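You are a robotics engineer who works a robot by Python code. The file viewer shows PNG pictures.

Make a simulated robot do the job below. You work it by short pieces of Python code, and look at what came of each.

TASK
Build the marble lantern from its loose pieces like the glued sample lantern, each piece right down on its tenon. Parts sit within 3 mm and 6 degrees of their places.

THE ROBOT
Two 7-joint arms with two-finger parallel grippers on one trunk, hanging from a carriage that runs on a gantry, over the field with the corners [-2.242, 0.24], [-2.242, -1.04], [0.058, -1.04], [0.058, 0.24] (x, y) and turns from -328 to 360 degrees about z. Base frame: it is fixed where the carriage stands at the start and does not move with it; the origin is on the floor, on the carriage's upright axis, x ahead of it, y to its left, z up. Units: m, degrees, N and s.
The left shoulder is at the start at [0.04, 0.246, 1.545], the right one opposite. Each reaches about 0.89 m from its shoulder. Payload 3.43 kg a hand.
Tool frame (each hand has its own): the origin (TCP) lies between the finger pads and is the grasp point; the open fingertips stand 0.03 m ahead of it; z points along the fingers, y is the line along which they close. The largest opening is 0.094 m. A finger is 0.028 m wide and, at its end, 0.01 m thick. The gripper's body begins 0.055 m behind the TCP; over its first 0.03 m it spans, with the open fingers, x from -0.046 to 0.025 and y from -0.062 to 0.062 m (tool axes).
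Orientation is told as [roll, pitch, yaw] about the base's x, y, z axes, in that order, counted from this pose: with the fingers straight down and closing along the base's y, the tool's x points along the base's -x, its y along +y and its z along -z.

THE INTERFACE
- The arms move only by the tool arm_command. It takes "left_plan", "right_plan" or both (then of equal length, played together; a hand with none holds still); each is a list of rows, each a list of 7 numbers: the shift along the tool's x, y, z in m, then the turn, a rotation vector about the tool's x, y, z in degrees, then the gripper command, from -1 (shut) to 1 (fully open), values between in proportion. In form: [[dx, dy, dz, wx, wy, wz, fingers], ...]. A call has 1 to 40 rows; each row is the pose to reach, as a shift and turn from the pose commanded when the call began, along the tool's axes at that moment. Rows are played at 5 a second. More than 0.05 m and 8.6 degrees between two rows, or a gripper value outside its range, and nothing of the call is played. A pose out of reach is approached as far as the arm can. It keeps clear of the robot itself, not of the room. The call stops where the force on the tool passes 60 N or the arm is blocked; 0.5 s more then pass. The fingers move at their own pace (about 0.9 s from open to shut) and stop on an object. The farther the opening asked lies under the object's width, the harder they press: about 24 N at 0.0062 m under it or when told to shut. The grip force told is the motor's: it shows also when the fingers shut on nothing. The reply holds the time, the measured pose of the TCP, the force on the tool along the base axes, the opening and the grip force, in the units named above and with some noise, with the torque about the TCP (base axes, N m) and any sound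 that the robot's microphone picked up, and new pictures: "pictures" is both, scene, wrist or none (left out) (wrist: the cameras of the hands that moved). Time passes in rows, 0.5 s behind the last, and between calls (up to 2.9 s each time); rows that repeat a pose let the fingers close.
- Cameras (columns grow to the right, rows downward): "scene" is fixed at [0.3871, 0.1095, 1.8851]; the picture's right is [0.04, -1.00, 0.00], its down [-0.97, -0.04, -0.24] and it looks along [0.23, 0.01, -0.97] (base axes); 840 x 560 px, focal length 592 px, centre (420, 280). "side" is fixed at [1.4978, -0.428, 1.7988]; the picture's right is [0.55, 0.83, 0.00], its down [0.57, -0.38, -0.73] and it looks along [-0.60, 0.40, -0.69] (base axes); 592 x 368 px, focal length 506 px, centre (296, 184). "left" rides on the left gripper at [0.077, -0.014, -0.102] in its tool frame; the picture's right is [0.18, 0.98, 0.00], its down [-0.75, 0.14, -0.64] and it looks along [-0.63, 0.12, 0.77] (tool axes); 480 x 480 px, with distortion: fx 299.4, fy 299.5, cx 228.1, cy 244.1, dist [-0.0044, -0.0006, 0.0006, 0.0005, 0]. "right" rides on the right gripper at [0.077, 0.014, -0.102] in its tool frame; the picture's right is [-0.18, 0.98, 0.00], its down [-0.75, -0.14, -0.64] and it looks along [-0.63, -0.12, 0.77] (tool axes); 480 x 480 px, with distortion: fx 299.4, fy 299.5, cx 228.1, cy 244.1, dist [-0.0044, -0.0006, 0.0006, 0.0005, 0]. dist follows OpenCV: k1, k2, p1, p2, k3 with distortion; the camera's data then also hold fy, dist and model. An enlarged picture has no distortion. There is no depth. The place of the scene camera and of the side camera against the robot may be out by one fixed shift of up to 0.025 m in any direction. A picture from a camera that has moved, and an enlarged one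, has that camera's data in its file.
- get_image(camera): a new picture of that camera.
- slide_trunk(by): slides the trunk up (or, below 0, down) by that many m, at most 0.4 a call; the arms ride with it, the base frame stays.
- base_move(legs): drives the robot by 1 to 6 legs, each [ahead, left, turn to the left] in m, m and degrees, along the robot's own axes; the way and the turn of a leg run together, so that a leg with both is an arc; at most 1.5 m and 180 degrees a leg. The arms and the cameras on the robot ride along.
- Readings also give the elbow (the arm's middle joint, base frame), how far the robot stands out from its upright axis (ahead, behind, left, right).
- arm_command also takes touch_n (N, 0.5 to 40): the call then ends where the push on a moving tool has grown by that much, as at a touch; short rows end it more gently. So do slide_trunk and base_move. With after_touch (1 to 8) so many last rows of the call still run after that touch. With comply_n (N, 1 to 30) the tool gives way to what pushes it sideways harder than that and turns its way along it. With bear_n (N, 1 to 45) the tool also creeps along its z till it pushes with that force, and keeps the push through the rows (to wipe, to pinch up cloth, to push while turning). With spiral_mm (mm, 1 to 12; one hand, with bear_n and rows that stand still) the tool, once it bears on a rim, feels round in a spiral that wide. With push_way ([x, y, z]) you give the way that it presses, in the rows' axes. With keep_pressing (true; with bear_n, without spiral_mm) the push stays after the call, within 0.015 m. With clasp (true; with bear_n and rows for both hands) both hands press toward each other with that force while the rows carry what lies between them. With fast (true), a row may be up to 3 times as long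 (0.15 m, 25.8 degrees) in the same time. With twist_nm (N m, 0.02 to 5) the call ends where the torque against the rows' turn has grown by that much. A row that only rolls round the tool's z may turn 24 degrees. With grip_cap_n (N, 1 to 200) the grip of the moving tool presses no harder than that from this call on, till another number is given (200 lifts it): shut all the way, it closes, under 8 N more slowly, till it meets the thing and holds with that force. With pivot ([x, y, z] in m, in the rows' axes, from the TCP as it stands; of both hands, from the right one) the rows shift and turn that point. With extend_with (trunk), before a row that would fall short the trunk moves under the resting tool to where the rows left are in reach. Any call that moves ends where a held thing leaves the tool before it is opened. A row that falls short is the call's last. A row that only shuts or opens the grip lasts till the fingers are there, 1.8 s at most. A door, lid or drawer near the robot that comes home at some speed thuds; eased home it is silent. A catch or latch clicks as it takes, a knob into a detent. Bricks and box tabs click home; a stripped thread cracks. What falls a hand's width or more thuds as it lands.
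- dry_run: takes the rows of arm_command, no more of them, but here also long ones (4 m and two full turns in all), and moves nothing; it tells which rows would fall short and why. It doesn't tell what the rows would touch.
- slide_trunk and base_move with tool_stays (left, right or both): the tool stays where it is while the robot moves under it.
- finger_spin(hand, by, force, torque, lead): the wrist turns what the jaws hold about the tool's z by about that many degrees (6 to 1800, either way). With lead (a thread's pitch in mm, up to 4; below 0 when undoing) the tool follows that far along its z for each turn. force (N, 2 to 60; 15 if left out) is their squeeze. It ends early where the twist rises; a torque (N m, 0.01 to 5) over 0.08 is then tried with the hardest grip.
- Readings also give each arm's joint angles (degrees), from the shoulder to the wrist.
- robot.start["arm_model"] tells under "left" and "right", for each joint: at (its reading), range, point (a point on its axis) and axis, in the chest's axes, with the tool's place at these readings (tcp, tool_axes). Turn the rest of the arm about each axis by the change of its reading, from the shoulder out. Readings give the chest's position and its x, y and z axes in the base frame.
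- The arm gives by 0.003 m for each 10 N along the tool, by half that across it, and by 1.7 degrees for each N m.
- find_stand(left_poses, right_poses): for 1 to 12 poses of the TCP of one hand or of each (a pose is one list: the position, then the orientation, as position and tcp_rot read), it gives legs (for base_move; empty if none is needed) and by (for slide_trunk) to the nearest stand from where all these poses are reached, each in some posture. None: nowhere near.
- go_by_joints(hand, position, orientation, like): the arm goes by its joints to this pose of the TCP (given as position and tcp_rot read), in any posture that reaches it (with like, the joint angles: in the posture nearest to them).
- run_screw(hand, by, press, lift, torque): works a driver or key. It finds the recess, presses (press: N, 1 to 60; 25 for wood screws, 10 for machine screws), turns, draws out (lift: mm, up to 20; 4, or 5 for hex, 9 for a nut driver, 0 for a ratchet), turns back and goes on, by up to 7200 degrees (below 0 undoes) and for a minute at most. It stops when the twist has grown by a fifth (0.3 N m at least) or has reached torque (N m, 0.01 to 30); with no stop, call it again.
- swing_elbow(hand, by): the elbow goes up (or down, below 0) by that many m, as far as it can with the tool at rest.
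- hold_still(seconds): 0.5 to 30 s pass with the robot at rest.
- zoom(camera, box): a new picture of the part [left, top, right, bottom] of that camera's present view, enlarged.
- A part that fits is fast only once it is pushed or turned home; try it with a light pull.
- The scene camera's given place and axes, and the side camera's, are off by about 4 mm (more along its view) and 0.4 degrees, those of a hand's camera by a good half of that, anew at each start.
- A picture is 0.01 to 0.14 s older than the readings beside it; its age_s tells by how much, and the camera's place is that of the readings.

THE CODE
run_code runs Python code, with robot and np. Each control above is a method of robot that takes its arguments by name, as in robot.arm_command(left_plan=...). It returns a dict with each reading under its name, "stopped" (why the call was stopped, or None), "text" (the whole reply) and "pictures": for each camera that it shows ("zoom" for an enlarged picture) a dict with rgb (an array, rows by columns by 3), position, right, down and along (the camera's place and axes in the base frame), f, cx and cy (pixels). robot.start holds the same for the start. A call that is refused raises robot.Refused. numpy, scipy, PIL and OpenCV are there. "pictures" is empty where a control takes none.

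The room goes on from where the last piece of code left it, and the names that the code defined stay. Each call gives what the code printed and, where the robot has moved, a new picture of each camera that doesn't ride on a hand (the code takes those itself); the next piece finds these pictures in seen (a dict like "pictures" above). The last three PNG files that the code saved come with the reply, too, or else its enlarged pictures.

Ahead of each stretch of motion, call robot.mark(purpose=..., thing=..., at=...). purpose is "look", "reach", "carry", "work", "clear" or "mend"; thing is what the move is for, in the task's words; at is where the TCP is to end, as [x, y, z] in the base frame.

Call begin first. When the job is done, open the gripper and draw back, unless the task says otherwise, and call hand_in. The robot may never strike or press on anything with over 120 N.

Request:
begin()

```text
The code runs in /workdir/runs/start0.
clock: 0.0
left_position: [0.5318, 0.337, 1.0762]
left_tcp_rot: [0.0, 0.1, -0.1]
left_ft_force: [-0.6, 0.6, -0.3]
left_moment: [0.01, -0.02, 0.0]
left_opening: 0.0943
left_grip_force: 0.1
left_joint angles: [18.6, 3.6, 9.7, 81.0, 1.5, -99.9, -11.8]
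left_elbow: [0.1789, 0.2752, 1.236]
right_position: [0.5565, -0.1455, 1.134]
right_tcp_rot: [-0.1, 0.0, 0.0]
right_ft_force: [-0.4, 0.1, 0.4]
right_moment: [-0.01, -0.02, 0.0]
right_opening: 0.094
right_grip_force: 0.0
right_joint angles: [79.8, 20.8, -99.7, 69.2, -74.2, -4.3, 138.7]
right_elbow: [0.3623, -0.337, 1.4803]
trunk travel left (down, up): [-0.698, 0.083]
robot x, y, heading: [-0.0003, -0.0016, 0.2]
stands out: [0.619, 0.094, 0.401, 0.415]
chest position: [0.001, -0.001, 1.5448]
chest axes: [[1.0, 0.0, 0.0], [0.0, 1.0, 0.0], [0.0, 0.0, 1.0]]
at 0 s; pictures: scene, side
```

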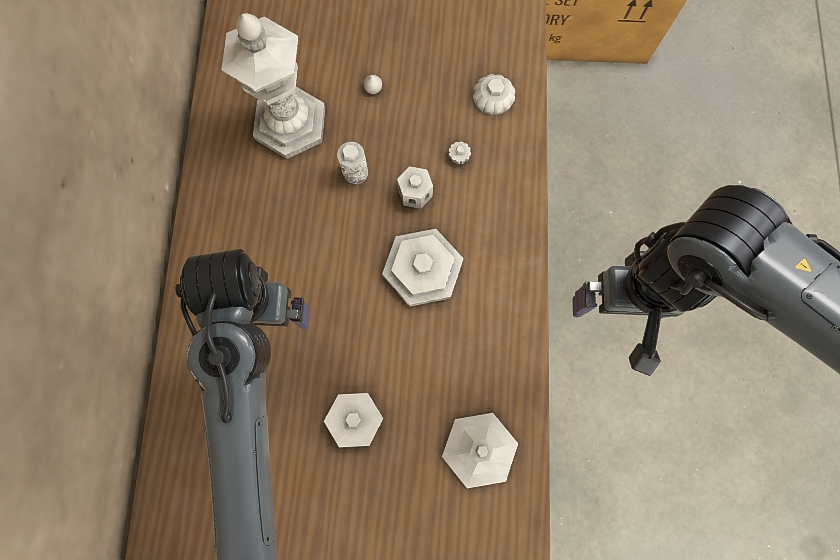

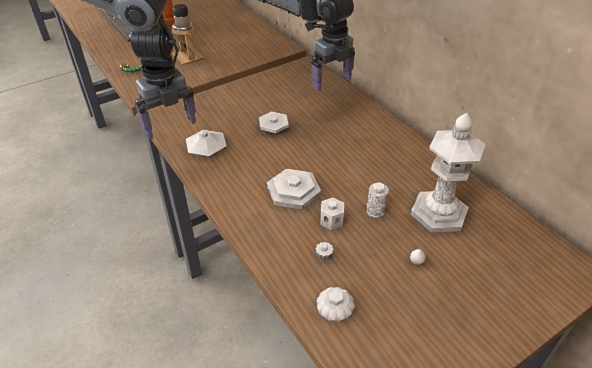

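```python
import pprint
from PIL import Image
print({k:(v if k not in('pictures','text') else None) for k,v in robot.start.items()})
for c,p in robot.start['pictures'].items():
    print(c,{k:v for k,v in p.items() if k!='rgb'})
def sv(p,name):
    Image.fromarray(p['rgb']).save(name)
Z={}
def zm(cam,box,name):
    r=robot.zoom(camera=cam,box=box)
    p=r['pictures']['zoom']; sv(p,name+'.png'); Z[name]=p
    print(name,p['rgb'].shape,{k:v for k,v in p.items() if k!='rgb'})
    return p
zm('side',[385,100,525,240],'s_sample')
zm('scene',[200,0,370,170],'c_sample')
zm('side',[255,150,445,340],'s_parts')
```

```text
{'stopped': None, 'text': None, 'clock': 0.0, 'left_position': [0.5318, 0.337, 1.0762], 'left_tcp_rot': [0.0, 0.1, -0.1], 'left_ft_force': [-0.6, 0.6, -0.3], 'left_moment': [0.01, -0.02, 0.0], 'left_opening': 0.0943, 'left_grip_force': 0.1, 'left_joint angles': [18.6, 3.6, 9.7, 81.0, 1.5, -99.9, -11.8], 'left_elbow': [0.1789, 0.2752, 1.236], 'right_position': [0.5565, -0.1455, 1.134], 'right_tcp_rot': [-0.1, 0.0, 0.0], 'right_ft_force': [-0.4, 0.1, 0.4], 'right_moment': [-0.01, -0.02, 0.0], 'right_opening': 0.094, 'right_grip_force': 0.0, 'right_joint angles': [79.8, 20.8, -99.7, 69.2, -74.2, -4.3, 138.7], 'right_elbow': [0.3623, -0.337, 1.4803], 'trunk travel left (down, up)': [-0.698, 0.083], 'robot x, y, heading': [-0.0003, -0.0016, 0.2], 'stands out': [0.619, 0.094, 0.401, 0.415], 'chest position': [0.001, -0.001, 1.5448], 'chest axes': [[1.0, 0.0, 0.0], [0.0, 1.0, 0.0], [0.0, 0.0, 1.0]], 'pictures': None, 'arm_model': {'left': {'at': [18.61, 3.57, 9.66, 80.96, 1.51, -99.89, -11.78], 'range': [[-66.0, 170.0], [-23.0, 147.0], [-147.0, 147.0], [2.0, 144.0], [-84.0, 84.0], [-115.0, 115.0], [-172.0, 172.0]], 'point': [[0.04, 0.1732, 0.0], [0.04, 0.2462, 0.0], [0.0724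, 0.2525, -0.0961], [0.177, 0.2725, -0.3103], [0.4567, 0.3232, -0.2925], [0.5321, 0.3389, -0.279], [0.5321, 0.3389, -0.334]], 'axis': [[0.0, -1.0, 0.0], [0.9477, 0.0, 0.3191], [-0.3185, -0.0622, 0.9459], [0.1786, -0.9839, -0.0045], [-0.1682, -0.0351, 0.9851], [0.2041, -0.979, 0.0], [-0.0001, 0.0, 1.0]], 'slides': [False, False, False, False, False, False, False], 'tcp': [0.5321, 0.3389, -0.469], 'tool_axes': [[-1.0, 0.0, -0.0001], [0.0, 1.0, 0.0], [0.0001, 0.0, -1.0]]}, 'right': {'at': [79.76, 20.79, -99.69, 69.24, -74.2, -4.25, 138.68], 'range': [[-66.0, 170.0], [-23.0, 147.0], [-147.0, 147.0], [2.0, 144.0], [-84.0, 84.0], [-115.0, 115.0], [-172.0, 172.0]], 'point': [[0.04, -0.1732, 0.0], [0.04, -0.2462, 0.0], [0.1335, -0.2823, -0.0169], [0.3615, -0.3376, -0.0634], [0.5604, -0.1499, -0.1427], [0.556, -0.1461, -0.2207], [0.556, -0.1461, -0.2757]], 'axis': [[0.0, -1.0, 0.0], [-0.1778, 0.0, -0.9841], [0.92, -0.355, -0.1662], [0.234, 0.1573, 0.9594], [0.7488, -0.6585, -0.0747], [0.6603, 0.751, -0.0004], [-0.0007, 0.0001, -1.0]], 'slides': [False, False, False, False, False, False, False], 'tcp': [0.5559, -0.1461, -0.4107], 'tool_axes': [[-1.0, 0.0001, 0.0007], [0.0001, 1.0, 0.0001], [-0.0007, 0.0001, -1.0]]}}}
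scene {'position': array([0.3871, 0.1095, 1.8851]), 'right': array([ 0.0433, -0.9991,  0.    ]), 'down': array([-0.971 , -0.0421, -0.2352]), 'along': array([ 0.235 ,  0.0102, -0.9719]), 'f': 592.3, 'cx': 420.0, 'cy': 280.0, 'age_s': 0.044}
right {'position': array([ 0.4798, -0.1319,  1.2365]), 'right': array([0.1837, 0.983 , 0.0018]), 'down': array([ 0.7539, -0.1421,  0.6414]), 'along': array([ 0.6307, -0.1165, -0.7672]), 'f': 299.4, 'cx': 228.1, 'cy': 244.1, 'fy': 299.5, 'dist': array([-0.0044, -0.0006,  0.0006,  0.0005,  0.    ]), 'model': 'radial', 'age_s': 0.014}
left {'position': array([0.4546, 0.3238, 1.1771]), 'right': array([-1.833e-01,  9.831e-01, -6.000e-04]), 'down': array([0.7535, 0.1408, 0.6421]), 'along': array([ 0.6313,  0.1172, -0.7666]), 'f': 299.4, 'cx': 228.1, 'cy': 244.1, 'fy': 299.5, 'dist': array([-0.0044, -0.0006,  0.0006,  0.0005,  0.    ]), 'model': 'radial', 'age_s': 0.043}
side {'position': array([ 1.4978, -0.428 ,  1.7988]), 'right': array([0.5532, 0.8331, 0.    ]), 'down': array([ 0.5734, -0.3807, -0.7255]), 'along': array([-0.6044,  0.4013, -0.6883]), 'f': 505.5, 'cx': 296.0, 'cy': 184.0, 'age_s': 0.024}
s_sample (368, 592, 3) {'position': array([ 1.4978, -0.428 ,  1.7988]), 'right': array([0.5532, 0.8331, 0.    ]), 'down': array([ 0.5734, -0.3807, -0.7255]), 'along': array([-0.6044,  0.4013, -0.6883]), 'f': 1328.8, 'cx': -121.9, 'cy': 220.8, 'age_s': 0.024}
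c_sample (560, 840, 3) {'position': array([0.3871, 0.1095, 1.8851]), 'right': array([ 0.0433, -0.9991,  0.    ]), 'down': array([-0.971 , -0.0421, -0.2352]), 'along': array([ 0.235 ,  0.0102, -0.9719]), 'f': 1951.1, 'cx': 864.7, 'cy': 922.4, 'age_s': 0.044}
s_parts (368, 592, 3) {'position': array([ 1.4978, -0.428 ,  1.7988]), 'right': array([0.5532, 0.8331, 0.    ]), 'down': array([ 0.5734, -0.3807, -0.7255]), 'along': array([-0.6044,  0.4013, -0.6883]), 'f': 979.1, 'cx': 191.4, 'cy': 65.9, 'age_s': 0.024}
at 0 s; pictures: s_sample.png, c_sample.png, s_parts.png
```

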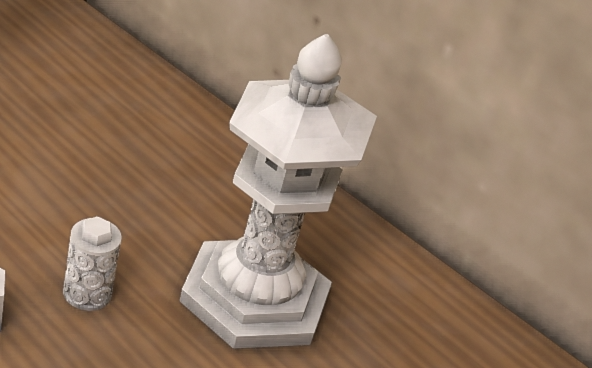

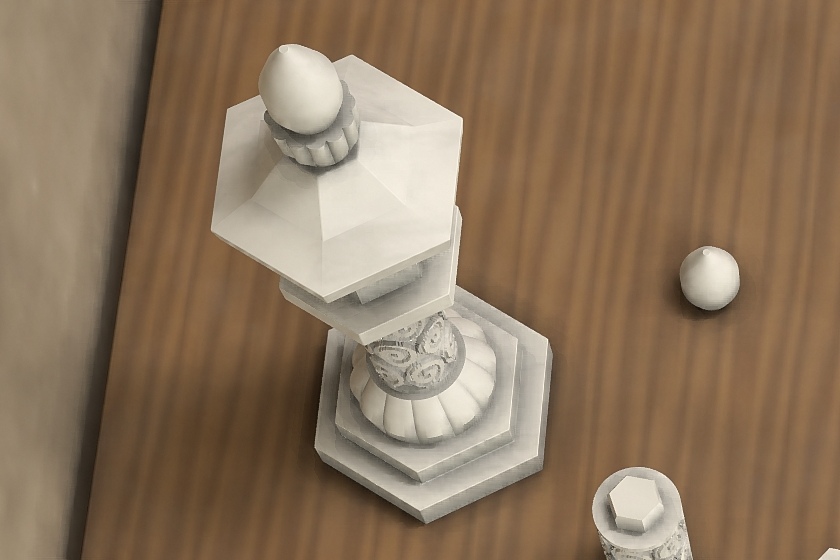

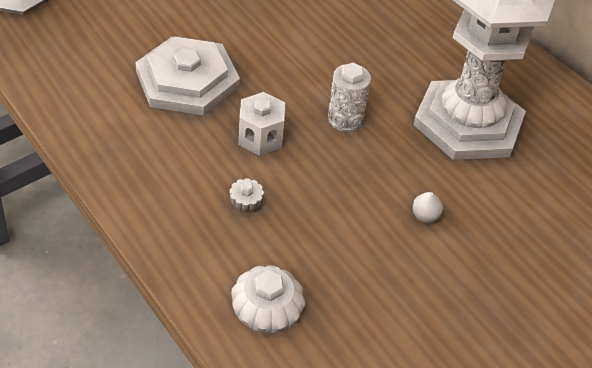

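```python
def zs(cam,c,name,h=None):
    if cam=='scene':
        w,h=(140,93.33) if h is None else (h*1.5,h)
    else:
        w,h=(592/6,368/6) if h is None else (h*592/368,h)
    box=[c[0]-w/2,c[1]-h/2,c[0]+w/2,c[1]+h/2]
    return zm(cam,[int(round(b)) for b in box],name)
zs('scene',(423,267),'c_base')
zs('scene',(494,95),'c_lotus')
zs('scene',(385,172),'c_shaftbox')
```

```text
c_base (560, 840, 3) {'position': array([0.3871, 0.1095, 1.8851]), 'right': array([ 0.0433, -0.9991,  0.    ]), 'down': array([-0.971 , -0.0421, -0.2352]), 'along': array([ 0.235 ,  0.0102, -0.9719]), 'f': 3528.6, 'cx': 402.1, 'cy': 357.4, 'age_s': 0.044}
c_lotus (560, 840, 3) {'position': array([0.3871, 0.1095, 1.8851]), 'right': array([ 0.0433, -0.9991,  0.    ]), 'down': array([-0.971 , -0.0421, -0.2352]), 'along': array([ 0.235 ,  0.0102, -0.9719]), 'f': 3528.6, 'cx': -20.9, 'cy': 1382.1, 'age_s': 0.044}
c_shaftbox (560, 840, 3) {'position': array([0.3871, 0.1095, 1.8851]), 'right': array([ 0.0433, -0.9991,  0.    ]), 'down': array([-0.971 , -0.0421, -0.2352]), 'along': array([ 0.235 ,  0.0102, -0.9719]), 'f': 3528.6, 'cx': 628.5, 'cy': 923.4, 'age_s': 0.044}
at 0 s; pictures: c_base.png, c_lotus.png, c_shaftbox.png
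```

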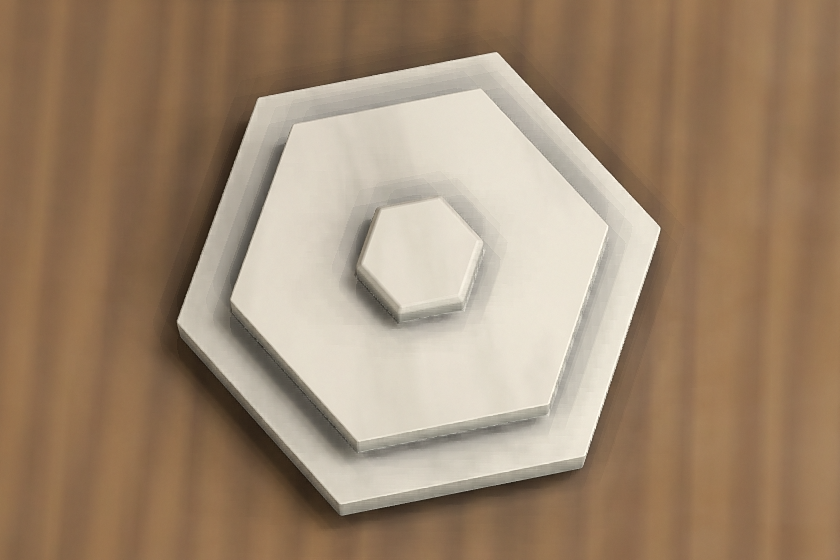

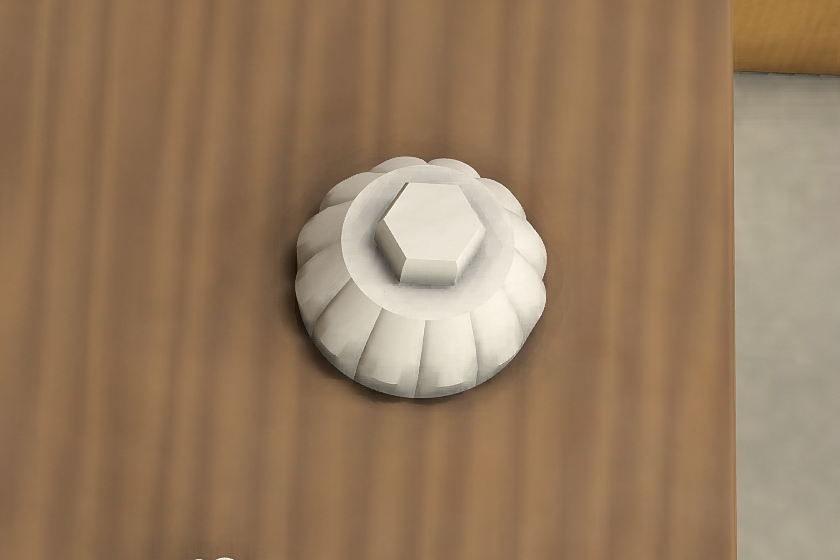

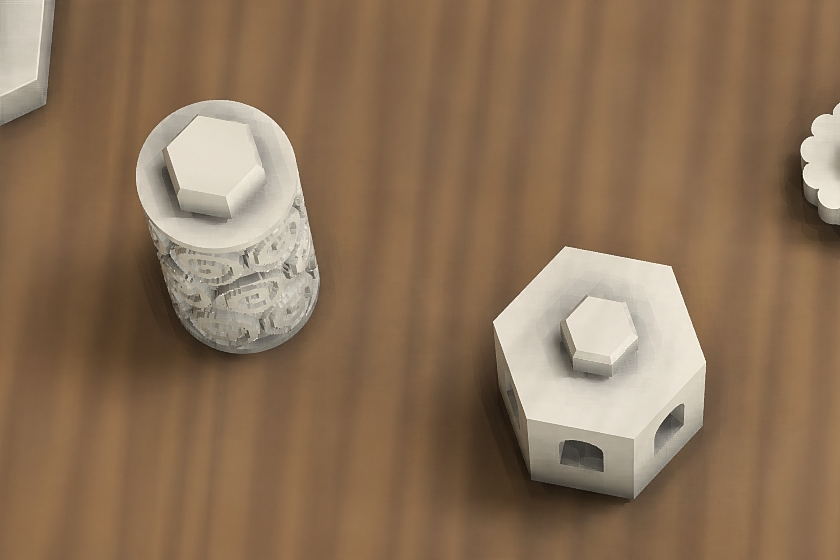

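```python
zs('scene',(353,420),'c_plat')
zs('scene',(481,450),'c_roof')
zs('scene',(417,119),'c_collarjewel',h=100)
```

```text
c_plat (560, 840, 3) {'position': array([0.3871, 0.1095, 1.8851]), 'right': array([ 0.0433, -0.9991,  0.    ]), 'down': array([-0.971 , -0.0421, -0.2352]), 'along': array([ 0.235 ,  0.0102, -0.9719]), 'f': 3528.6, 'cx': 819.1, 'cy': -554.0, 'age_s': 0.044}
c_roof (560, 840, 3) {'position': array([0.3871, 0.1095, 1.8851]), 'right': array([ 0.0433, -0.9991,  0.    ]), 'down': array([-0.971 , -0.0421, -0.2352]), 'along': array([ 0.235 ,  0.0102, -0.9719]), 'f': 3528.6, 'cx': 56.6, 'cy': -732.8, 'age_s': 0.044}
c_collarjewel (560, 840, 3) {'position': array([0.3871, 0.1095, 1.8851]), 'right': array([ 0.0433, -0.9991,  0.    ]), 'down': array([-0.971 , -0.0421, -0.2352]), 'along': array([ 0.235 ,  0.0102, -0.9719]), 'f': 3316.9, 'cx': 436.8, 'cy': 1181.6, 'age_s': 0.044}
at 0 s; pictures: c_plat.png, c_roof.png, c_collarjewel.png
```

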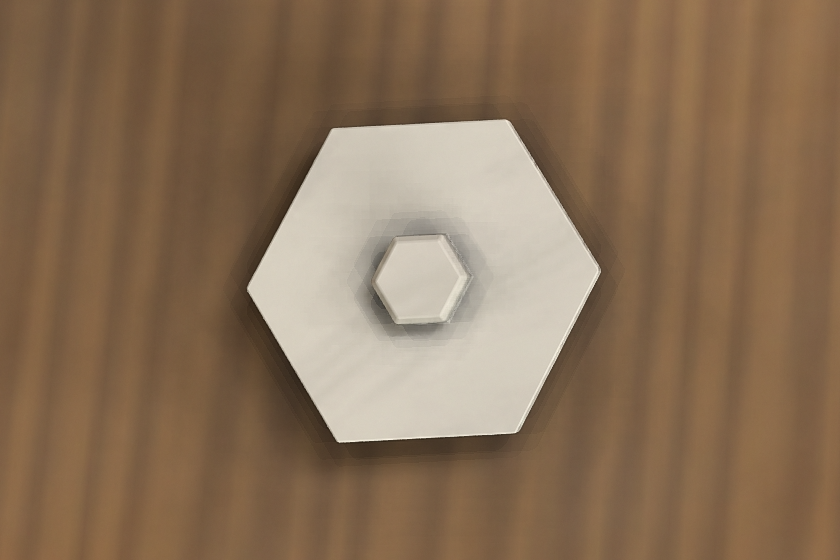

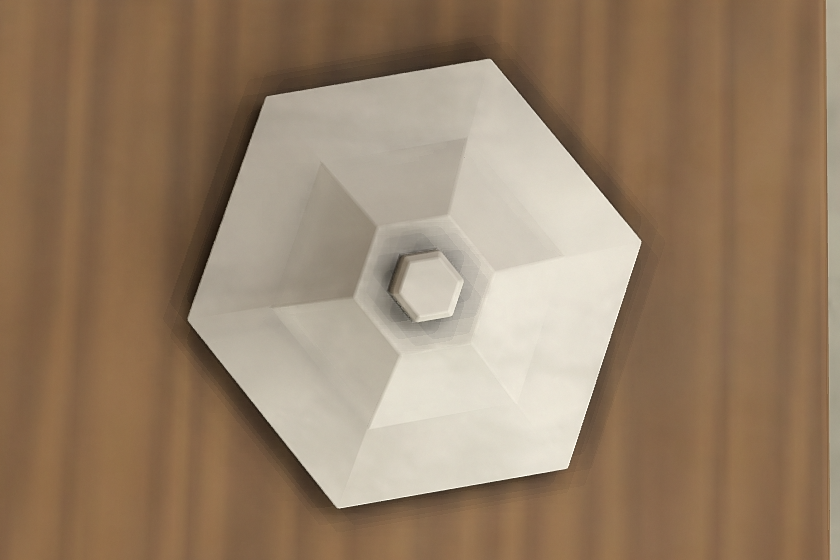

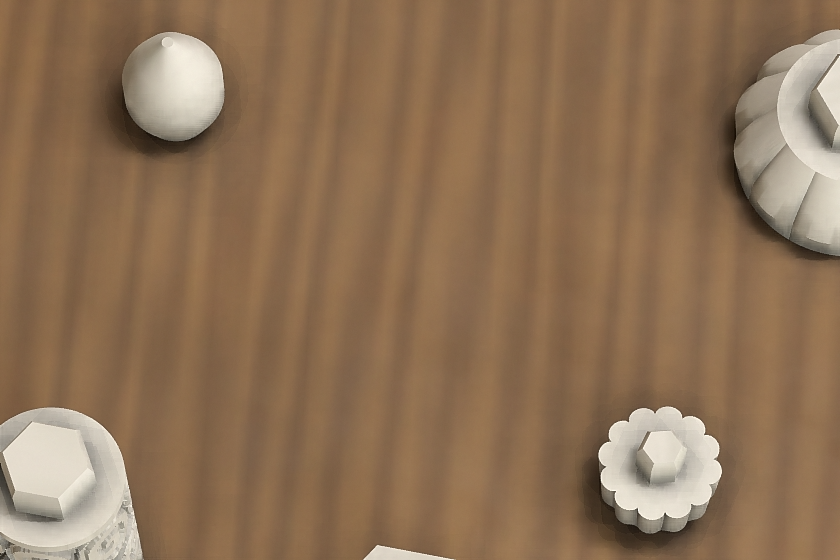

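```python
zs('side',(294,188),'s_base')
zs('side',(354,207),'s_shaftbox')
zs('side',(240,135),'s_roofplat',h=68)
```

```text
s_base (368, 592, 3) {'position': array([ 1.4978, -0.428 ,  1.7988]), 'right': array([0.5532, 0.8331, 0.    ]), 'down': array([ 0.5734, -0.3807, -0.7255]), 'along': array([-0.6044,  0.4013, -0.6883]), 'f': 3000.6, 'cx': 307.9, 'cy': 160.3, 'age_s': 0.024}
s_shaftbox (368, 592, 3) {'position': array([ 1.4978, -0.428 ,  1.7988]), 'right': array([0.5532, 0.8331, 0.    ]), 'down': array([ 0.5734, -0.3807, -0.7255]), 'along': array([-0.6044,  0.4013, -0.6883]), 'f': 3000.6, 'cx': -48.3, 'cy': 47.5, 'age_s': 0.024}
s_roofplat (368, 592, 3) {'position': array([ 1.4978, -0.428 ,  1.7988]), 'right': array([0.5532, 0.8331, 0.    ]), 'down': array([ 0.5734, -0.3807, -0.7255]), 'along': array([-0.6044,  0.4013, -0.6883]), 'f': 2720.7, 'cx': 597.4, 'cy': 447.7, 'age_s': 0.024}
at 0 s; pictures: s_base.png, s_shaftbox.png, s_roofplat.png
```

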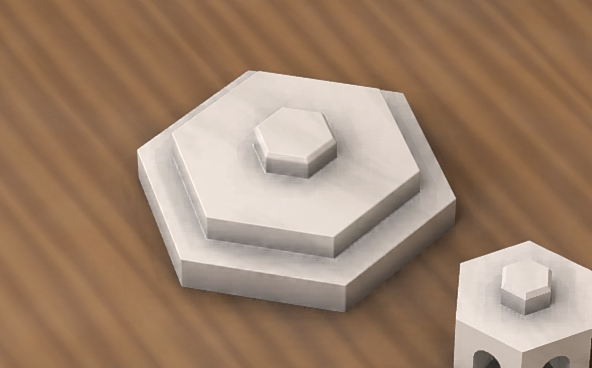

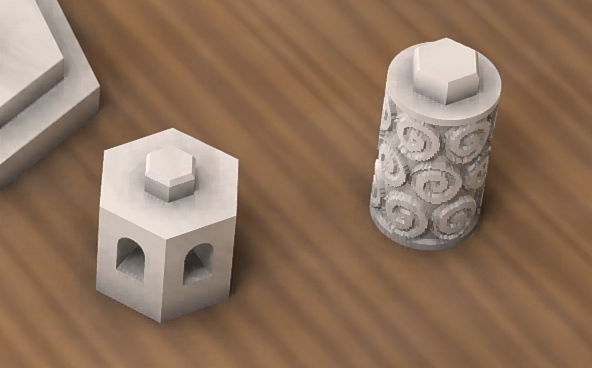

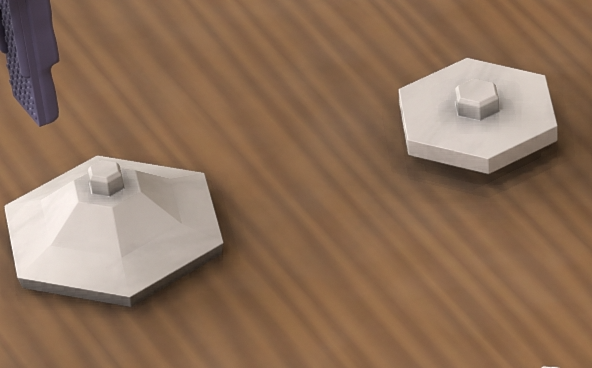

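```python
zs('side',(335,303),'s_lotus')
zs('side',(372,253),'s_collarjewel',h=76)
zs('side',(455,145),'s_sampletop',h=72)
```

```text
s_lotus (368, 592, 3) {'position': array([ 1.4978, -0.428 ,  1.7988]), 'right': array([0.5532, 0.8331, 0.    ]), 'down': array([ 0.5734, -0.3807, -0.7255]), 'along': array([-0.6044,  0.4013, -0.6883]), 'f': 3000.6, 'cx': 64.5, 'cy': -522.3, 'age_s': 0.024}
s_collarjewel (368, 592, 3) {'position': array([ 1.4978, -0.428 ,  1.7988]), 'right': array([0.5532, 0.8331, 0.    ]), 'down': array([ 0.5734, -0.3807, -0.7255]), 'along': array([-0.6044,  0.4013, -0.6883]), 'f': 2447.9, 'cx': -72.0, 'cy': -150.1, 'age_s': 0.024}
s_sampletop (368, 592, 3) {'position': array([ 1.4978, -0.428 ,  1.7988]), 'right': array([0.5532, 0.8331, 0.    ]), 'down': array([ 0.5734, -0.3807, -0.7255]), 'along': array([-0.6044,  0.4013, -0.6883]), 'f': 2580.0, 'cx': -515.4, 'cy': 383.0, 'age_s': 0.024}
at 0 s; pictures: s_lotus.png, s_collarjewel.png, s_sampletop.png
```

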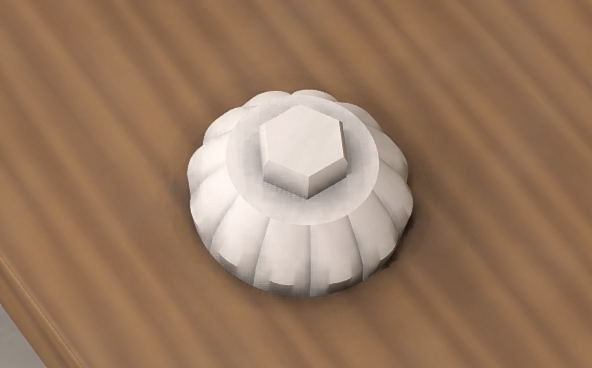

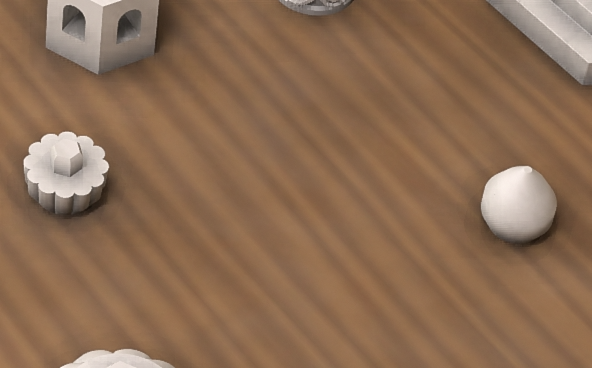

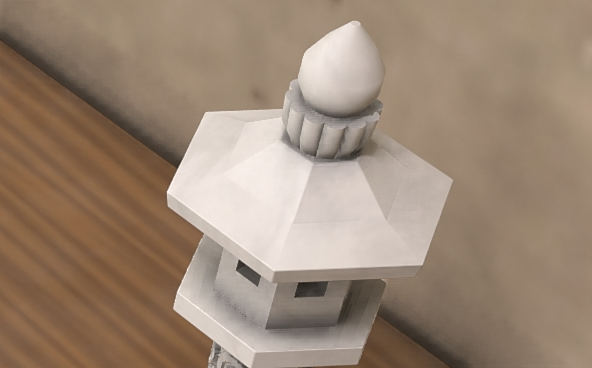

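```python
for c in ['left','right']:
    p=robot.get_image(camera=c)['pictures'][c]; Z[c+'0']=p; sv(p,c+'0.png')
    print({k:v for k,v in p.items() if k!='rgb'})
zs('scene',(459,153),'c_collar',h=32)
```

```text
{'position': array([0.4546, 0.3238, 1.1771]), 'right': array([-1.833e-01,  9.831e-01, -6.000e-04]), 'down': array([0.7535, 0.1408, 0.6421]), 'along': array([ 0.6313,  0.1172, -0.7666]), 'f': 299.4, 'cx': 228.1, 'cy': 244.1, 'fy': 299.5, 'dist': array([-0.0044, -0.0006,  0.0006,  0.0005,  0.    ]), 'model': 'radial', 'age_s': 0.043}
{'position': array([ 0.4798, -0.1319,  1.2365]), 'right': array([0.1837, 0.983 , 0.0018]), 'down': array([ 0.7539, -0.1421,  0.6414]), 'along': array([ 0.6307, -0.1165, -0.7672]), 'f': 299.4, 'cx': 228.1, 'cy': 244.1, 'fy': 299.5, 'dist': array([-0.0044, -0.0006,  0.0006,  0.0005,  0.    ]), 'model': 'radial', 'age_s': 0.014}
c_collar (560, 840, 3) {'position': array([0.3871, 0.1095, 1.8851]), 'right': array([ 0.0433, -0.9991,  0.    ]), 'down': array([-0.971 , -0.0421, -0.2352]), 'along': array([ 0.235 ,  0.0102, -0.9719]), 'f': 9476.8, 'cx': -204.0, 'cy': 2312.0, 'age_s': 0.044}
at 0 s; pictures: left0.png, right0.png, c_collar.png
```

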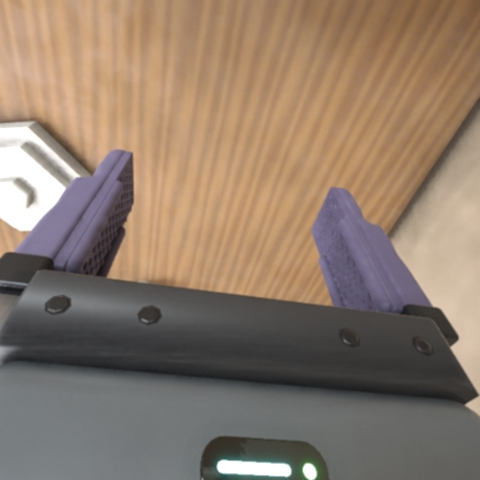

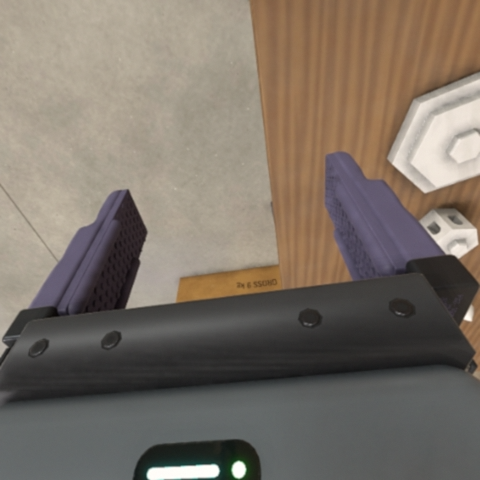

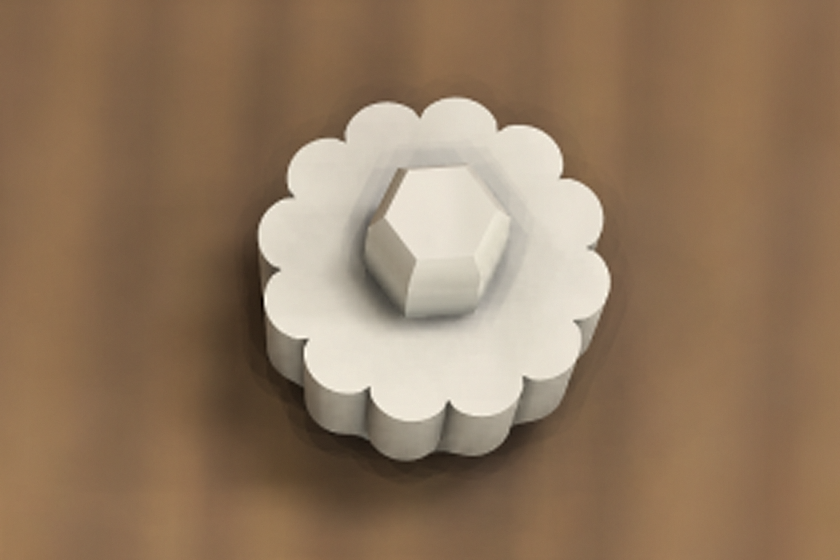

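```python
import cv2
from scipy.optimize import least_squares
from scipy.spatial.transform import Rotation as Rot
def axes(p):
    M=np.array([p['right'],p['down'],p['along']],float)
    u,s,vt=np.linalg.svd(M); return u@vt
def ray(p,uv):
    M=axes(p)
    if 'dist' in p and p.get('dist') is not None and np.any(p['dist']):
        K=np.array([[p['f'],0,p['cx']],[0,p.get('fy',p['f']),p['cy']],[0,0,1]])
        xy=cv2.undistortPoints(np.array([[uv]],float),K,np.array(p['dist']))[0,0]
    else: xy=[(uv[0]-p['cx'])/p['f'],(uv[1]-p['cy'])/p['f']]
    d=M.T@np.array([xy[0],xy[1],1.]); return np.array(p['position'],float),d/np.linalg.norm(d)
def proj(p,X):
    X=np.atleast_2d(X); c=(X-np.array(p['position']))@axes(p).T
    x=c[:,0]/c[:,2]; y=c[:,1]/c[:,2]
    if 'dist' in p and p.get('dist') is not None:
        k1,k2,p1,p2,k3=p['dist']; r2=x*x+y*y; k=1+k1*r2+k2*r2*r2+k3*r2**3
        x,y=x*k+2*p1*x*y+p2*(r2+2*x*x), y*k+p1*(r2+2*y*y)+2*p2*x*y
    return np.c_[x*p['f']+p['cx'],y*p.get('fy',p['f'])+p['cy']]
def tri(obs):
    A=np.zeros((3,3));b=np.zeros(3);rs=[]
    for n,uv in obs:
        o,d=ray(Z[n] if isinstance(n,str) else n,uv);P=np.eye(3)-np.outer(d,d);A+=P;b+=P@o;rs.append((o,P))
    X=np.linalg.solve(A,b); return X,[float(np.linalg.norm(P@(X-o))) for o,P in rs]
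def onz(n,uv,z):
    o,d=ray(Z[n] if isinstance(n,str) else n,uv); return o+d*(z-o[2])/d[2]
np.set_printoptions(precision=4,suppress=True,linewidth=150)
cb=[(497,53),(660,229),(585,457),(341,505),(178,322),(258,98)]
sb=[(345,286),(181,260),(138,150),(250,71),(403,93),(456,198)]
for a,b in zip(cb,sb): print(tri([('c_base',a),('s_base',b)]))
print('step2')
cb2=[(481,89),(607,227),(549,405),(358,441),(230,299),(293,124)]
sb2=[(333,237),(207,218),(172,134),(259,71),(380,89),(419,171)]
for a,b in zip(cb2,sb2): print(tri([('c_base',a),('s_base',b)]))
print('box')
for a,b in zip([(672,266),(706,362),(634,438),(528,419),(494,321),(565,247)],[(165,239),(100,207),(104,150),(172,128),(238,159),(236,217)]): print(tri([('c_shaftbox',a),('s_shaftbox',b)]))
print('jewel tip',tri([('c_collarjewel',(167,42)),('s_collarjewel',(527,170))]))
print('sample tip',tri([('c_sample',(284,49)),('s_sampletop',(356,24))]))
```

```text
(array([0.7369, 0.096 , 0.8457]), [0.0007993274162376968, 0.0007993274162378218])
(array([0.6827, 0.0442, 0.8453]), [0.0009280895845011289, 0.000928089584501213])
(array([0.6106, 0.0651, 0.8452]), [0.0012156480337530114, 0.0012156480337530385])
(array([0.5929, 0.138 , 0.8449]), [0.001420175120778679, 0.0014201751207788408])
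(array([0.647 , 0.1898, 0.8457]), [0.0009651300698790322, 0.0009651300698788904])
(array([0.719 , 0.1691, 0.8461]), [0.0008035361374179537, 0.000803536137417891])
step2
(array([0.7204, 0.1006, 0.86  ]), [0.0007950123122265732, 0.0007950123122265585])
(array([0.6787, 0.0609, 0.8592]), [0.0008058456432427013, 0.0008058456432427509])
(array([0.623 , 0.0768, 0.8589]), [0.001007867290083404, 0.001007867290083401])
(array([0.6094, 0.1331, 0.8597]), [0.0010156753445723066, 0.0010156753445722446])
(array([0.6512, 0.1734, 0.8597]), [0.0008826200348914545, 0.0008826200348913285])
(array([0.7067, 0.157 , 0.8597]), [0.0005501614164621317, 0.0005501614164622071])
box
(array([0.8377, 0.1162, 0.8815]), [0.000566907356950321, 0.0005669073569503666])
(array([0.8071, 0.1047, 0.8806]), [0.0007144026403312734, 0.000714402640331405])
(array([0.7813, 0.1255, 0.8813]), [0.0006123974123027368, 0.0006123974123027153])
(array([0.7863, 0.1579, 0.8808]), [0.0007104419961884475, 0.0007104419961884534])
(array([0.8174, 0.1699, 0.8814]), [0.0006969600057514642, 0.0006969600057514184])
(array([0.8432, 0.1493, 0.8802]), [0.0005566702810337047, 0.0005566702810336978])
jewel tip (array([1.0306, 0.2302, 0.8704]), [0.00014231948880356839, 0.00014231948880345875])
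sample tip (array([0.9463, 0.3875, 1.1475]), [0.00022596026804064847, 0.00022596026804067485])
at 0 s; pictures: none, as the robot has not moved
```

```python
zm('left',[0,110,130,240],'l_base')
zm('right',[350,65,480,195],'r_base')
zm('right',[390,190,480,280],'r_box')
```

```text
l_base (480, 480, 3) {'position': array([0.4546, 0.3238, 1.1771]), 'right': array([-0.1833,  0.9831, -0.0006]), 'down': array([0.7535, 0.1408, 0.6421]), 'along': array([ 0.6313,  0.1172, -0.7666]), 'f': 1095.1, 'cx': 838.9, 'cy': 494.1, 'age_s': 0.043}
r_base (480, 480, 3) {'position': array([ 0.4798, -0.1319,  1.2365]), 'right': array([0.1837, 0.983 , 0.0018]), 'down': array([ 0.7539, -0.1421,  0.6414]), 'along': array([ 0.6307, -0.1165, -0.7672]), 'f': 1096.6, 'cx': -446.7, 'cy': 659.8, 'age_s': 0.014}
r_box (480, 480, 3) {'position': array([ 0.4798, -0.1319,  1.2365]), 'right': array([0.1837, 0.983 , 0.0018]), 'down': array([ 0.7539, -0.1421,  0.6414]), 'along': array([ 0.6307, -0.1165, -0.7672]), 'f': 1586.6, 'cx': -858.3, 'cy': 288.8, 'age_s': 0.014}
at 0 s; pictures: l_base.png, r_base.png, r_box.png
```

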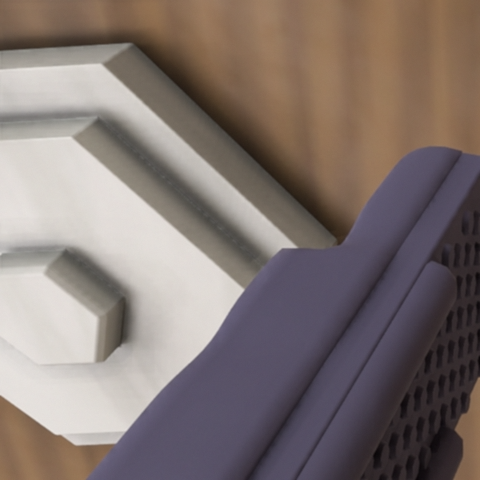

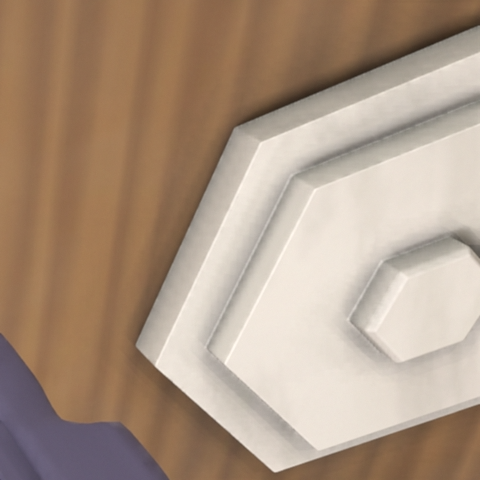

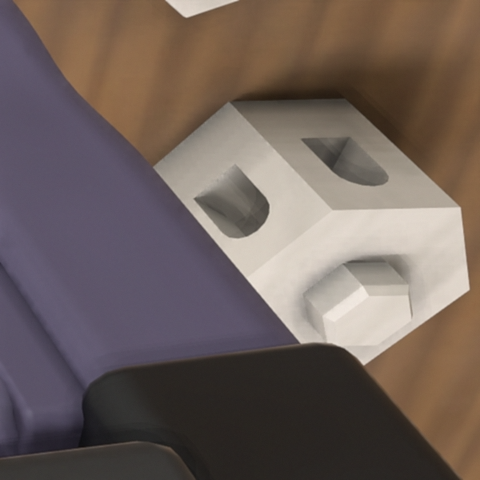

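```python
P1=[tri([('c_base',a),('s_base',b)])[0] for a,b in zip(cb,sb)]
P2=[tri([('c_base',a),('s_base',b)])[0] for a,b in zip(cb2,sb2)]
PB=[tri([('c_shaftbox',a),('s_shaftbox',b)])[0] for a,b in zip([(672,266),(706,362),(634,438),(528,419),(494,321),(565,247)],[(165,239),(100,207),(104,150),(172,128),(238,159),(236,217)])]
obs=[('r_base',P1[2],(260,143)),('r_base',P1[1],(156,366)),('r_base',P1[0],(276,472)),('r_base',P2[2],(315,189)),('r_base',P2[1],(224,365)),('r_base',P2[0],(316,450)),
('l_base',P1[3],(103,66)),('l_base',P2[3],(72,138)),('r_box',PB[2],(331,209)),('r_box',PB[3],(461,207)),('r_box',PB[4],(469,290)),('r_box',PB[1],(250,275))]
def res(t): return np.concatenate([(proj(Z[n],X+t)[0]-uv)/Z[n]['f']*450 for n,X,uv in obs])
s=least_squares(res,np.zeros(3));print(s.x);print(s.fun.reshape(-1,2))
print(tri([('c_base',(341,516)),('l_base',(133,43))]))
print(tri([('s_base',(345,312)),('c_base',(497,53))]))
for uv,X in [((345,312),P1[0]),((182,286),P1[1]),((455,221),P1[5])]:
    r=least_squares(lambda z:proj(Z['s_base'],[X[0],X[1],z[0]])[0]-uv,[0.83]);print(r.x,r.fun)
```

```text
[0.0026 0.0042 0.0238]
[[ 1.1032 -2.8647]
 [-0.3337 -1.9127]
 [-0.5675 -0.9501]
 [ 0.3155 -2.4697]
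 [ 0.6166 -2.31  ]
 [ 1.1406 -0.7287]
 [ 0.343   2.2247]
 [-0.0413  3.3284]
 [ 0.9312  0.4658]
 [-0.1687 -0.2585]
 [ 0.3312  0.2194]
 [-7.2533  5.5357]]
(array([0.5923, 0.1379, 0.8453]), [0.0036612898691752815, 0.003661289869175273])
(array([0.7406, 0.0949, 0.8332]), [0.00025949594174027446, 0.0002594959417403549])
[0.8293] [-2.0765 -0.0242]
[0.8288] [-1.9769  0.0832]
[0.8317] [-1.7798 -0.0834]
at 0 s; pictures: none, as the robot has not moved
```

```python
obs=obs[:-1]
s=least_squares(res,np.zeros(3));print(s.x);print(s.fun.reshape(-1,2))
J=s.jac;print(np.sqrt(np.diag(np.linalg.inv(J.T@J))))
for n,X,uv in obs: print(n,uv,proj(Z[n],X)[0],proj(Z[n],X+s.x)[0])
```

```text
[0.003  0.0038 0.0238]
[[ 0.443  -2.3202]
 [-0.884  -1.4955]
 [-1.1113 -0.588 ]
 [-0.3691 -1.9331]
 [ 0.0244 -1.8755]
 [ 0.555  -0.3409]
 [-0.1676  2.5814]
 [-0.5473  3.6704]
 [ 0.3577  0.7958]
 [-0.7645  0.0725]
 [-0.2419  0.5226]]
[0.0003 0.0003 0.0004]
r_base (260, 143) [214.7378 110.1393] [261.0797 137.346 ]
r_base (156, 366) [117.3671 329.0494] [153.8457 362.3555]
r_base (276, 472) [234.5325 435.2114] [273.2919 470.5672]
r_base (315, 189) [264.7137 154.5467] [314.1005 184.2893]
r_base (224, 365) [183.1636 325.9221] [224.0594 360.4296]
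r_base (316, 450) [274.7452 412.8097] [317.3526 449.1693]
l_base (103, 66) [128.2574  31.5506] [102.5922  72.282 ]
l_base (72, 138) [ 98.0478 102.2815] [ 70.6681 146.9321]
r_box (331, 209) [270.0352 152.6711] [332.2612 211.806 ]
r_box (461, 207) [391.1406 148.2664] [458.3044 207.2555]
r_box (469, 290) [403.2675 232.0211] [468.147  291.8425]
at 0 s; pictures: none, as the robot has not moved
```

```python
SH=s.x.copy()
def hexpts(c,R,z,ph,n=6):
    a=np.radians(ph+np.arange(n)*360/n); return np.c_[c[0]+R*np.cos(a),c[1]+R*np.sin(a),np.full(n,z)]
def hexfit(views,x0):
    # views: {name:[uv...]} unordered vertices
    def r(x):
        H=hexpts(x[:2],x[2],x[3],x[4]); out=[]
        for n,pts in views.items():
            q=proj(Z[n],H)
            for uv in pts:
                d=q-uv; out+=list(d[np.argmin((d**2).sum(1))])
        return out
    s=least_squares(r,x0,x_scale=[1e-3,1e-3,1e-3,1e-3,1]); return s.x,np.sqrt(np.mean(np.square(s.fun)))
def hf(name,views):
    ns=list(views); c=tri([(n,np.mean(views[n],0)) for n in ns])[0]
    v=onz(ns[0],views[ns[0]][0],c[2])-c
    x,e=hexfit(views,[c[0],c[1],np.hypot(*v[:2]),c[2],np.degrees(np.arctan2(v[1],v[0]))]); x[4]%=60
    print(name,x,round(e,2)); return x
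H={}
H['base1']=hf('base1',{'c_base':cb,'s_base':sb})
H['base2']=hf('base2',{'c_base':cb2,'s_base':sb2})
H['baseT']=hf('baseT',{'c_base':[(441,198),(480,242),(459,297),(401,305),(362,263),(381,208)],'s_base':[(304,158),(268,153),(256,128),(284,108),(318,112),(332,138)]})
H['lotusT']=hf('lotusT',{'c_lotus':[(408,182),(459,185),(481,224),(456,261),(406,259),(383,219)],'s_lotus':[(301,104),(338,121),(343,156),(308,176),(270,160),(265,124)]})
H['shaftT']=hf('shaftT',{'c_shaftbox':[(198,116),(244,123),(259,162),(226,195),(181,188),(166,148)],'s_shaftbox':[(446,38),(474,50),(476,71),(448,81),(420,69),(418,48)]})
H['box']=hf('box',{'c_shaftbox':[(672,266),(706,362),(634,438),(528,419),(494,321),(565,247)],'s_shaftbox':[(165,239),(100,207),(104,150),(172,128),(238,159),(236,217)]})
H['boxT']=hf('boxT',{'c_shaftbox':[(589,296),(622,301),(633,332),(610,356),(577,350),(566,320)],'s_shaftbox':[(172,146),(192,156),(191,174),(169,181),(149,171),(150,153)]})
H['plat']=hf('plat',{'c_plat':[(331,128),(507,120),(598,269),(516,432),(339,442),(247,289)],'s_roofplat':[(467,58),(545,75),(557,126),(489,159),(408,141),(399,90)]})
H['platT']=hf('platT',{'c_plat':[(397,238),(440,236),(461,275),(441,317),(398,319),(376,280)],'s_roofplat':[(474,80),(493,84),(496,96),(480,104),(461,100),(458,88)]})
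H['roof']=hf('roof',{'c_roof':[(266,96),(491,59),(641,240),(568,468),(339,508),(188,319)],'s_roofplat':[(98,156),(205,173),(223,243),(131,297),(18,278),(5,206)]})
H['roofT']=hf('roofT',{'c_roof':[(412,257),(442,252),(461,279),(450,312),(420,317),(401,290)],'s_roofplat':[(103,160),(118,163),(120,173),(108,180),(93,177),(91,167)]})
H['collarT']=hf('collarT',{'c_collar':[(407,169),(467,167),(503,212),(477,258),(416,260),(383,216)],'s_collarjewel':[(66,138),(77,142),(79,153),(69,159),(58,154),(56,144)]})
H['s_roof']=hf('s_roof',{'c_sample':[(351,55),(462,118),(452,241),(326,297),(211,230),(227,109)],'s_sampletop':[(206,112),(167,192),(274,271),(421,265),(452,180),(340,110)]})
```

```text
base1 [ 0.6647  0.1167  0.0751  0.8455 43.8421] 1.94
base2 [ 0.6648  0.1167  0.058   0.8595 43.7596] 1.64
baseT [ 0.6648  0.1163  0.0177  0.8718 43.1092] 1.53
lotusT [ 1.0228 -0.0084  0.0157  0.8699 29.095 ] 1.34
shaftT [ 0.8492  0.2534  0.0137  0.9213 22.3021] 1.21
box [ 0.8121  0.1371  0.0331  0.8809 21.0361] 1.36
boxT [ 0.8122  0.137   0.0103  0.8928 21.1086] 1.18
plat [ 0.3882  0.2228  0.0501  0.8527 35.5895] 1.84
platT [ 0.3886  0.2228  0.0124  0.8641 35.3158] 1.92
roof [ 0.3477  0.0056  0.066   0.8356 41.8824] 2.56
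roofT [ 0.3482  0.0052  0.0088  0.8745 40.7344] 3.11
collarT [ 0.8908  0.0555  0.0069  0.8623 35.6531] 2.16
s_roof [0.9462 0.3873 0.0658 1.0578 0.2432] 1.25
at 0 s; pictures: none, as the robot has not moved
```

```python
zs('side',(440,205),'s_samplelow')
zs('side',(450,172),'s_samplemid')
zs('scene',(288,115),'c_samplelow')
```

```text
s_samplelow (368, 592, 3) {'position': array([ 1.4978, -0.428 ,  1.7988]), 'right': array([0.5532, 0.8331, 0.    ]), 'down': array([ 0.5734, -0.3807, -0.7255]), 'along': array([-0.6044,  0.4013, -0.6883]), 'f': 3000.6, 'cx': -558.7, 'cy': 59.4, 'age_s': 0.024}
s_samplemid (368, 592, 3) {'position': array([ 1.4978, -0.428 ,  1.7988]), 'right': array([0.5532, 0.8331, 0.    ]), 'down': array([ 0.5734, -0.3807, -0.7255]), 'along': array([-0.6044,  0.4013, -0.6883]), 'f': 3000.6, 'cx': -618.1, 'cy': 255.2, 'age_s': 0.024}
c_samplelow (560, 840, 3) {'position': array([0.3871, 0.1095, 1.8851]), 'right': array([ 0.0433, -0.9991,  0.    ]), 'down': array([-0.971 , -0.0421, -0.2352]), 'along': array([ 0.235 ,  0.0102, -0.9719]), 'f': 3528.6, 'cx': 1206.4, 'cy': 1263.0, 'age_s': 0.044}
at 0 s; pictures: s_samplelow.png, s_samplemid.png, c_samplelow.png
```

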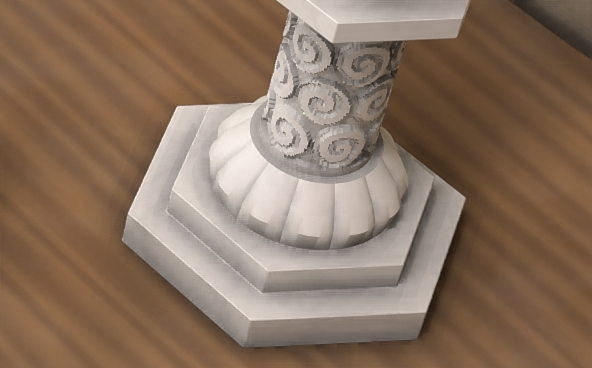

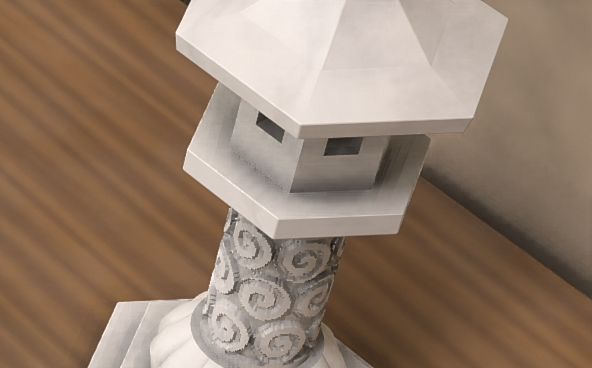

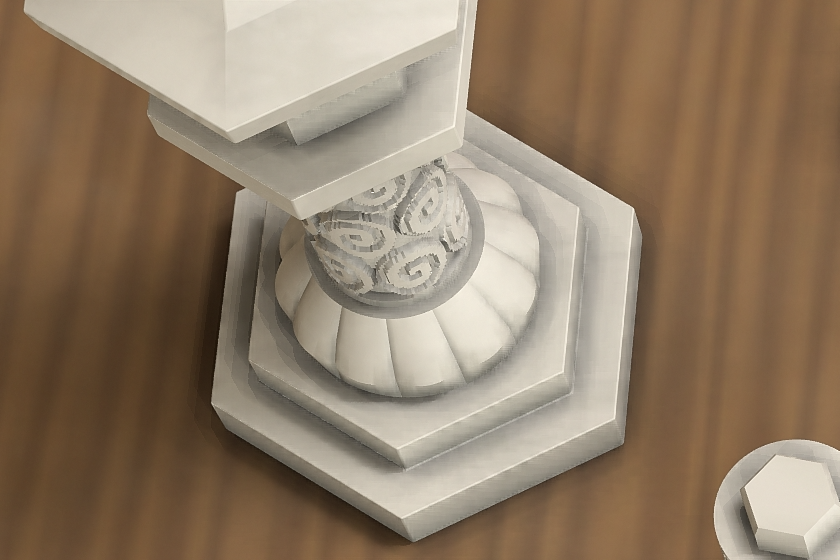

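```python
zs('side',(418,257),'s_jewel',h=30)
zs('scene',(373,85),'c_jewel',h=30)
zs('side',(274,123),'s_plat',h=30)
```

```text
s_jewel (368, 592, 3) {'position': array([ 1.4978, -0.428 ,  1.7988]), 'right': array([0.5532, 0.8331, 0.    ]), 'down': array([ 0.5734, -0.3807, -0.7255]), 'along': array([-0.6044,  0.4013, -0.6883]), 'f': 6201.2, 'cx': -1200.5, 'cy': -711.5, 'age_s': 0.024}
c_jewel (560, 840, 3) {'position': array([0.3871, 0.1095, 1.8851]), 'right': array([ 0.0433, -0.9991,  0.    ]), 'down': array([-0.971 , -0.0421, -0.2352]), 'along': array([ 0.235 ,  0.0102, -0.9719]), 'f': 9476.8, 'cx': 1172.0, 'cy': 3400.0, 'age_s': 0.044}
s_plat (368, 592, 3) {'position': array([ 1.4978, -0.428 ,  1.7988]), 'right': array([0.5532, 0.8331, 0.    ]), 'down': array([ 0.5734, -0.3807, -0.7255]), 'along': array([-0.6044,  0.4013, -0.6883]), 'f': 6201.2, 'cx': 565.9, 'cy': 932.3, 'age_s': 0.024}
at 0 s; pictures: s_jewel.png, c_jewel.png, s_plat.png
```

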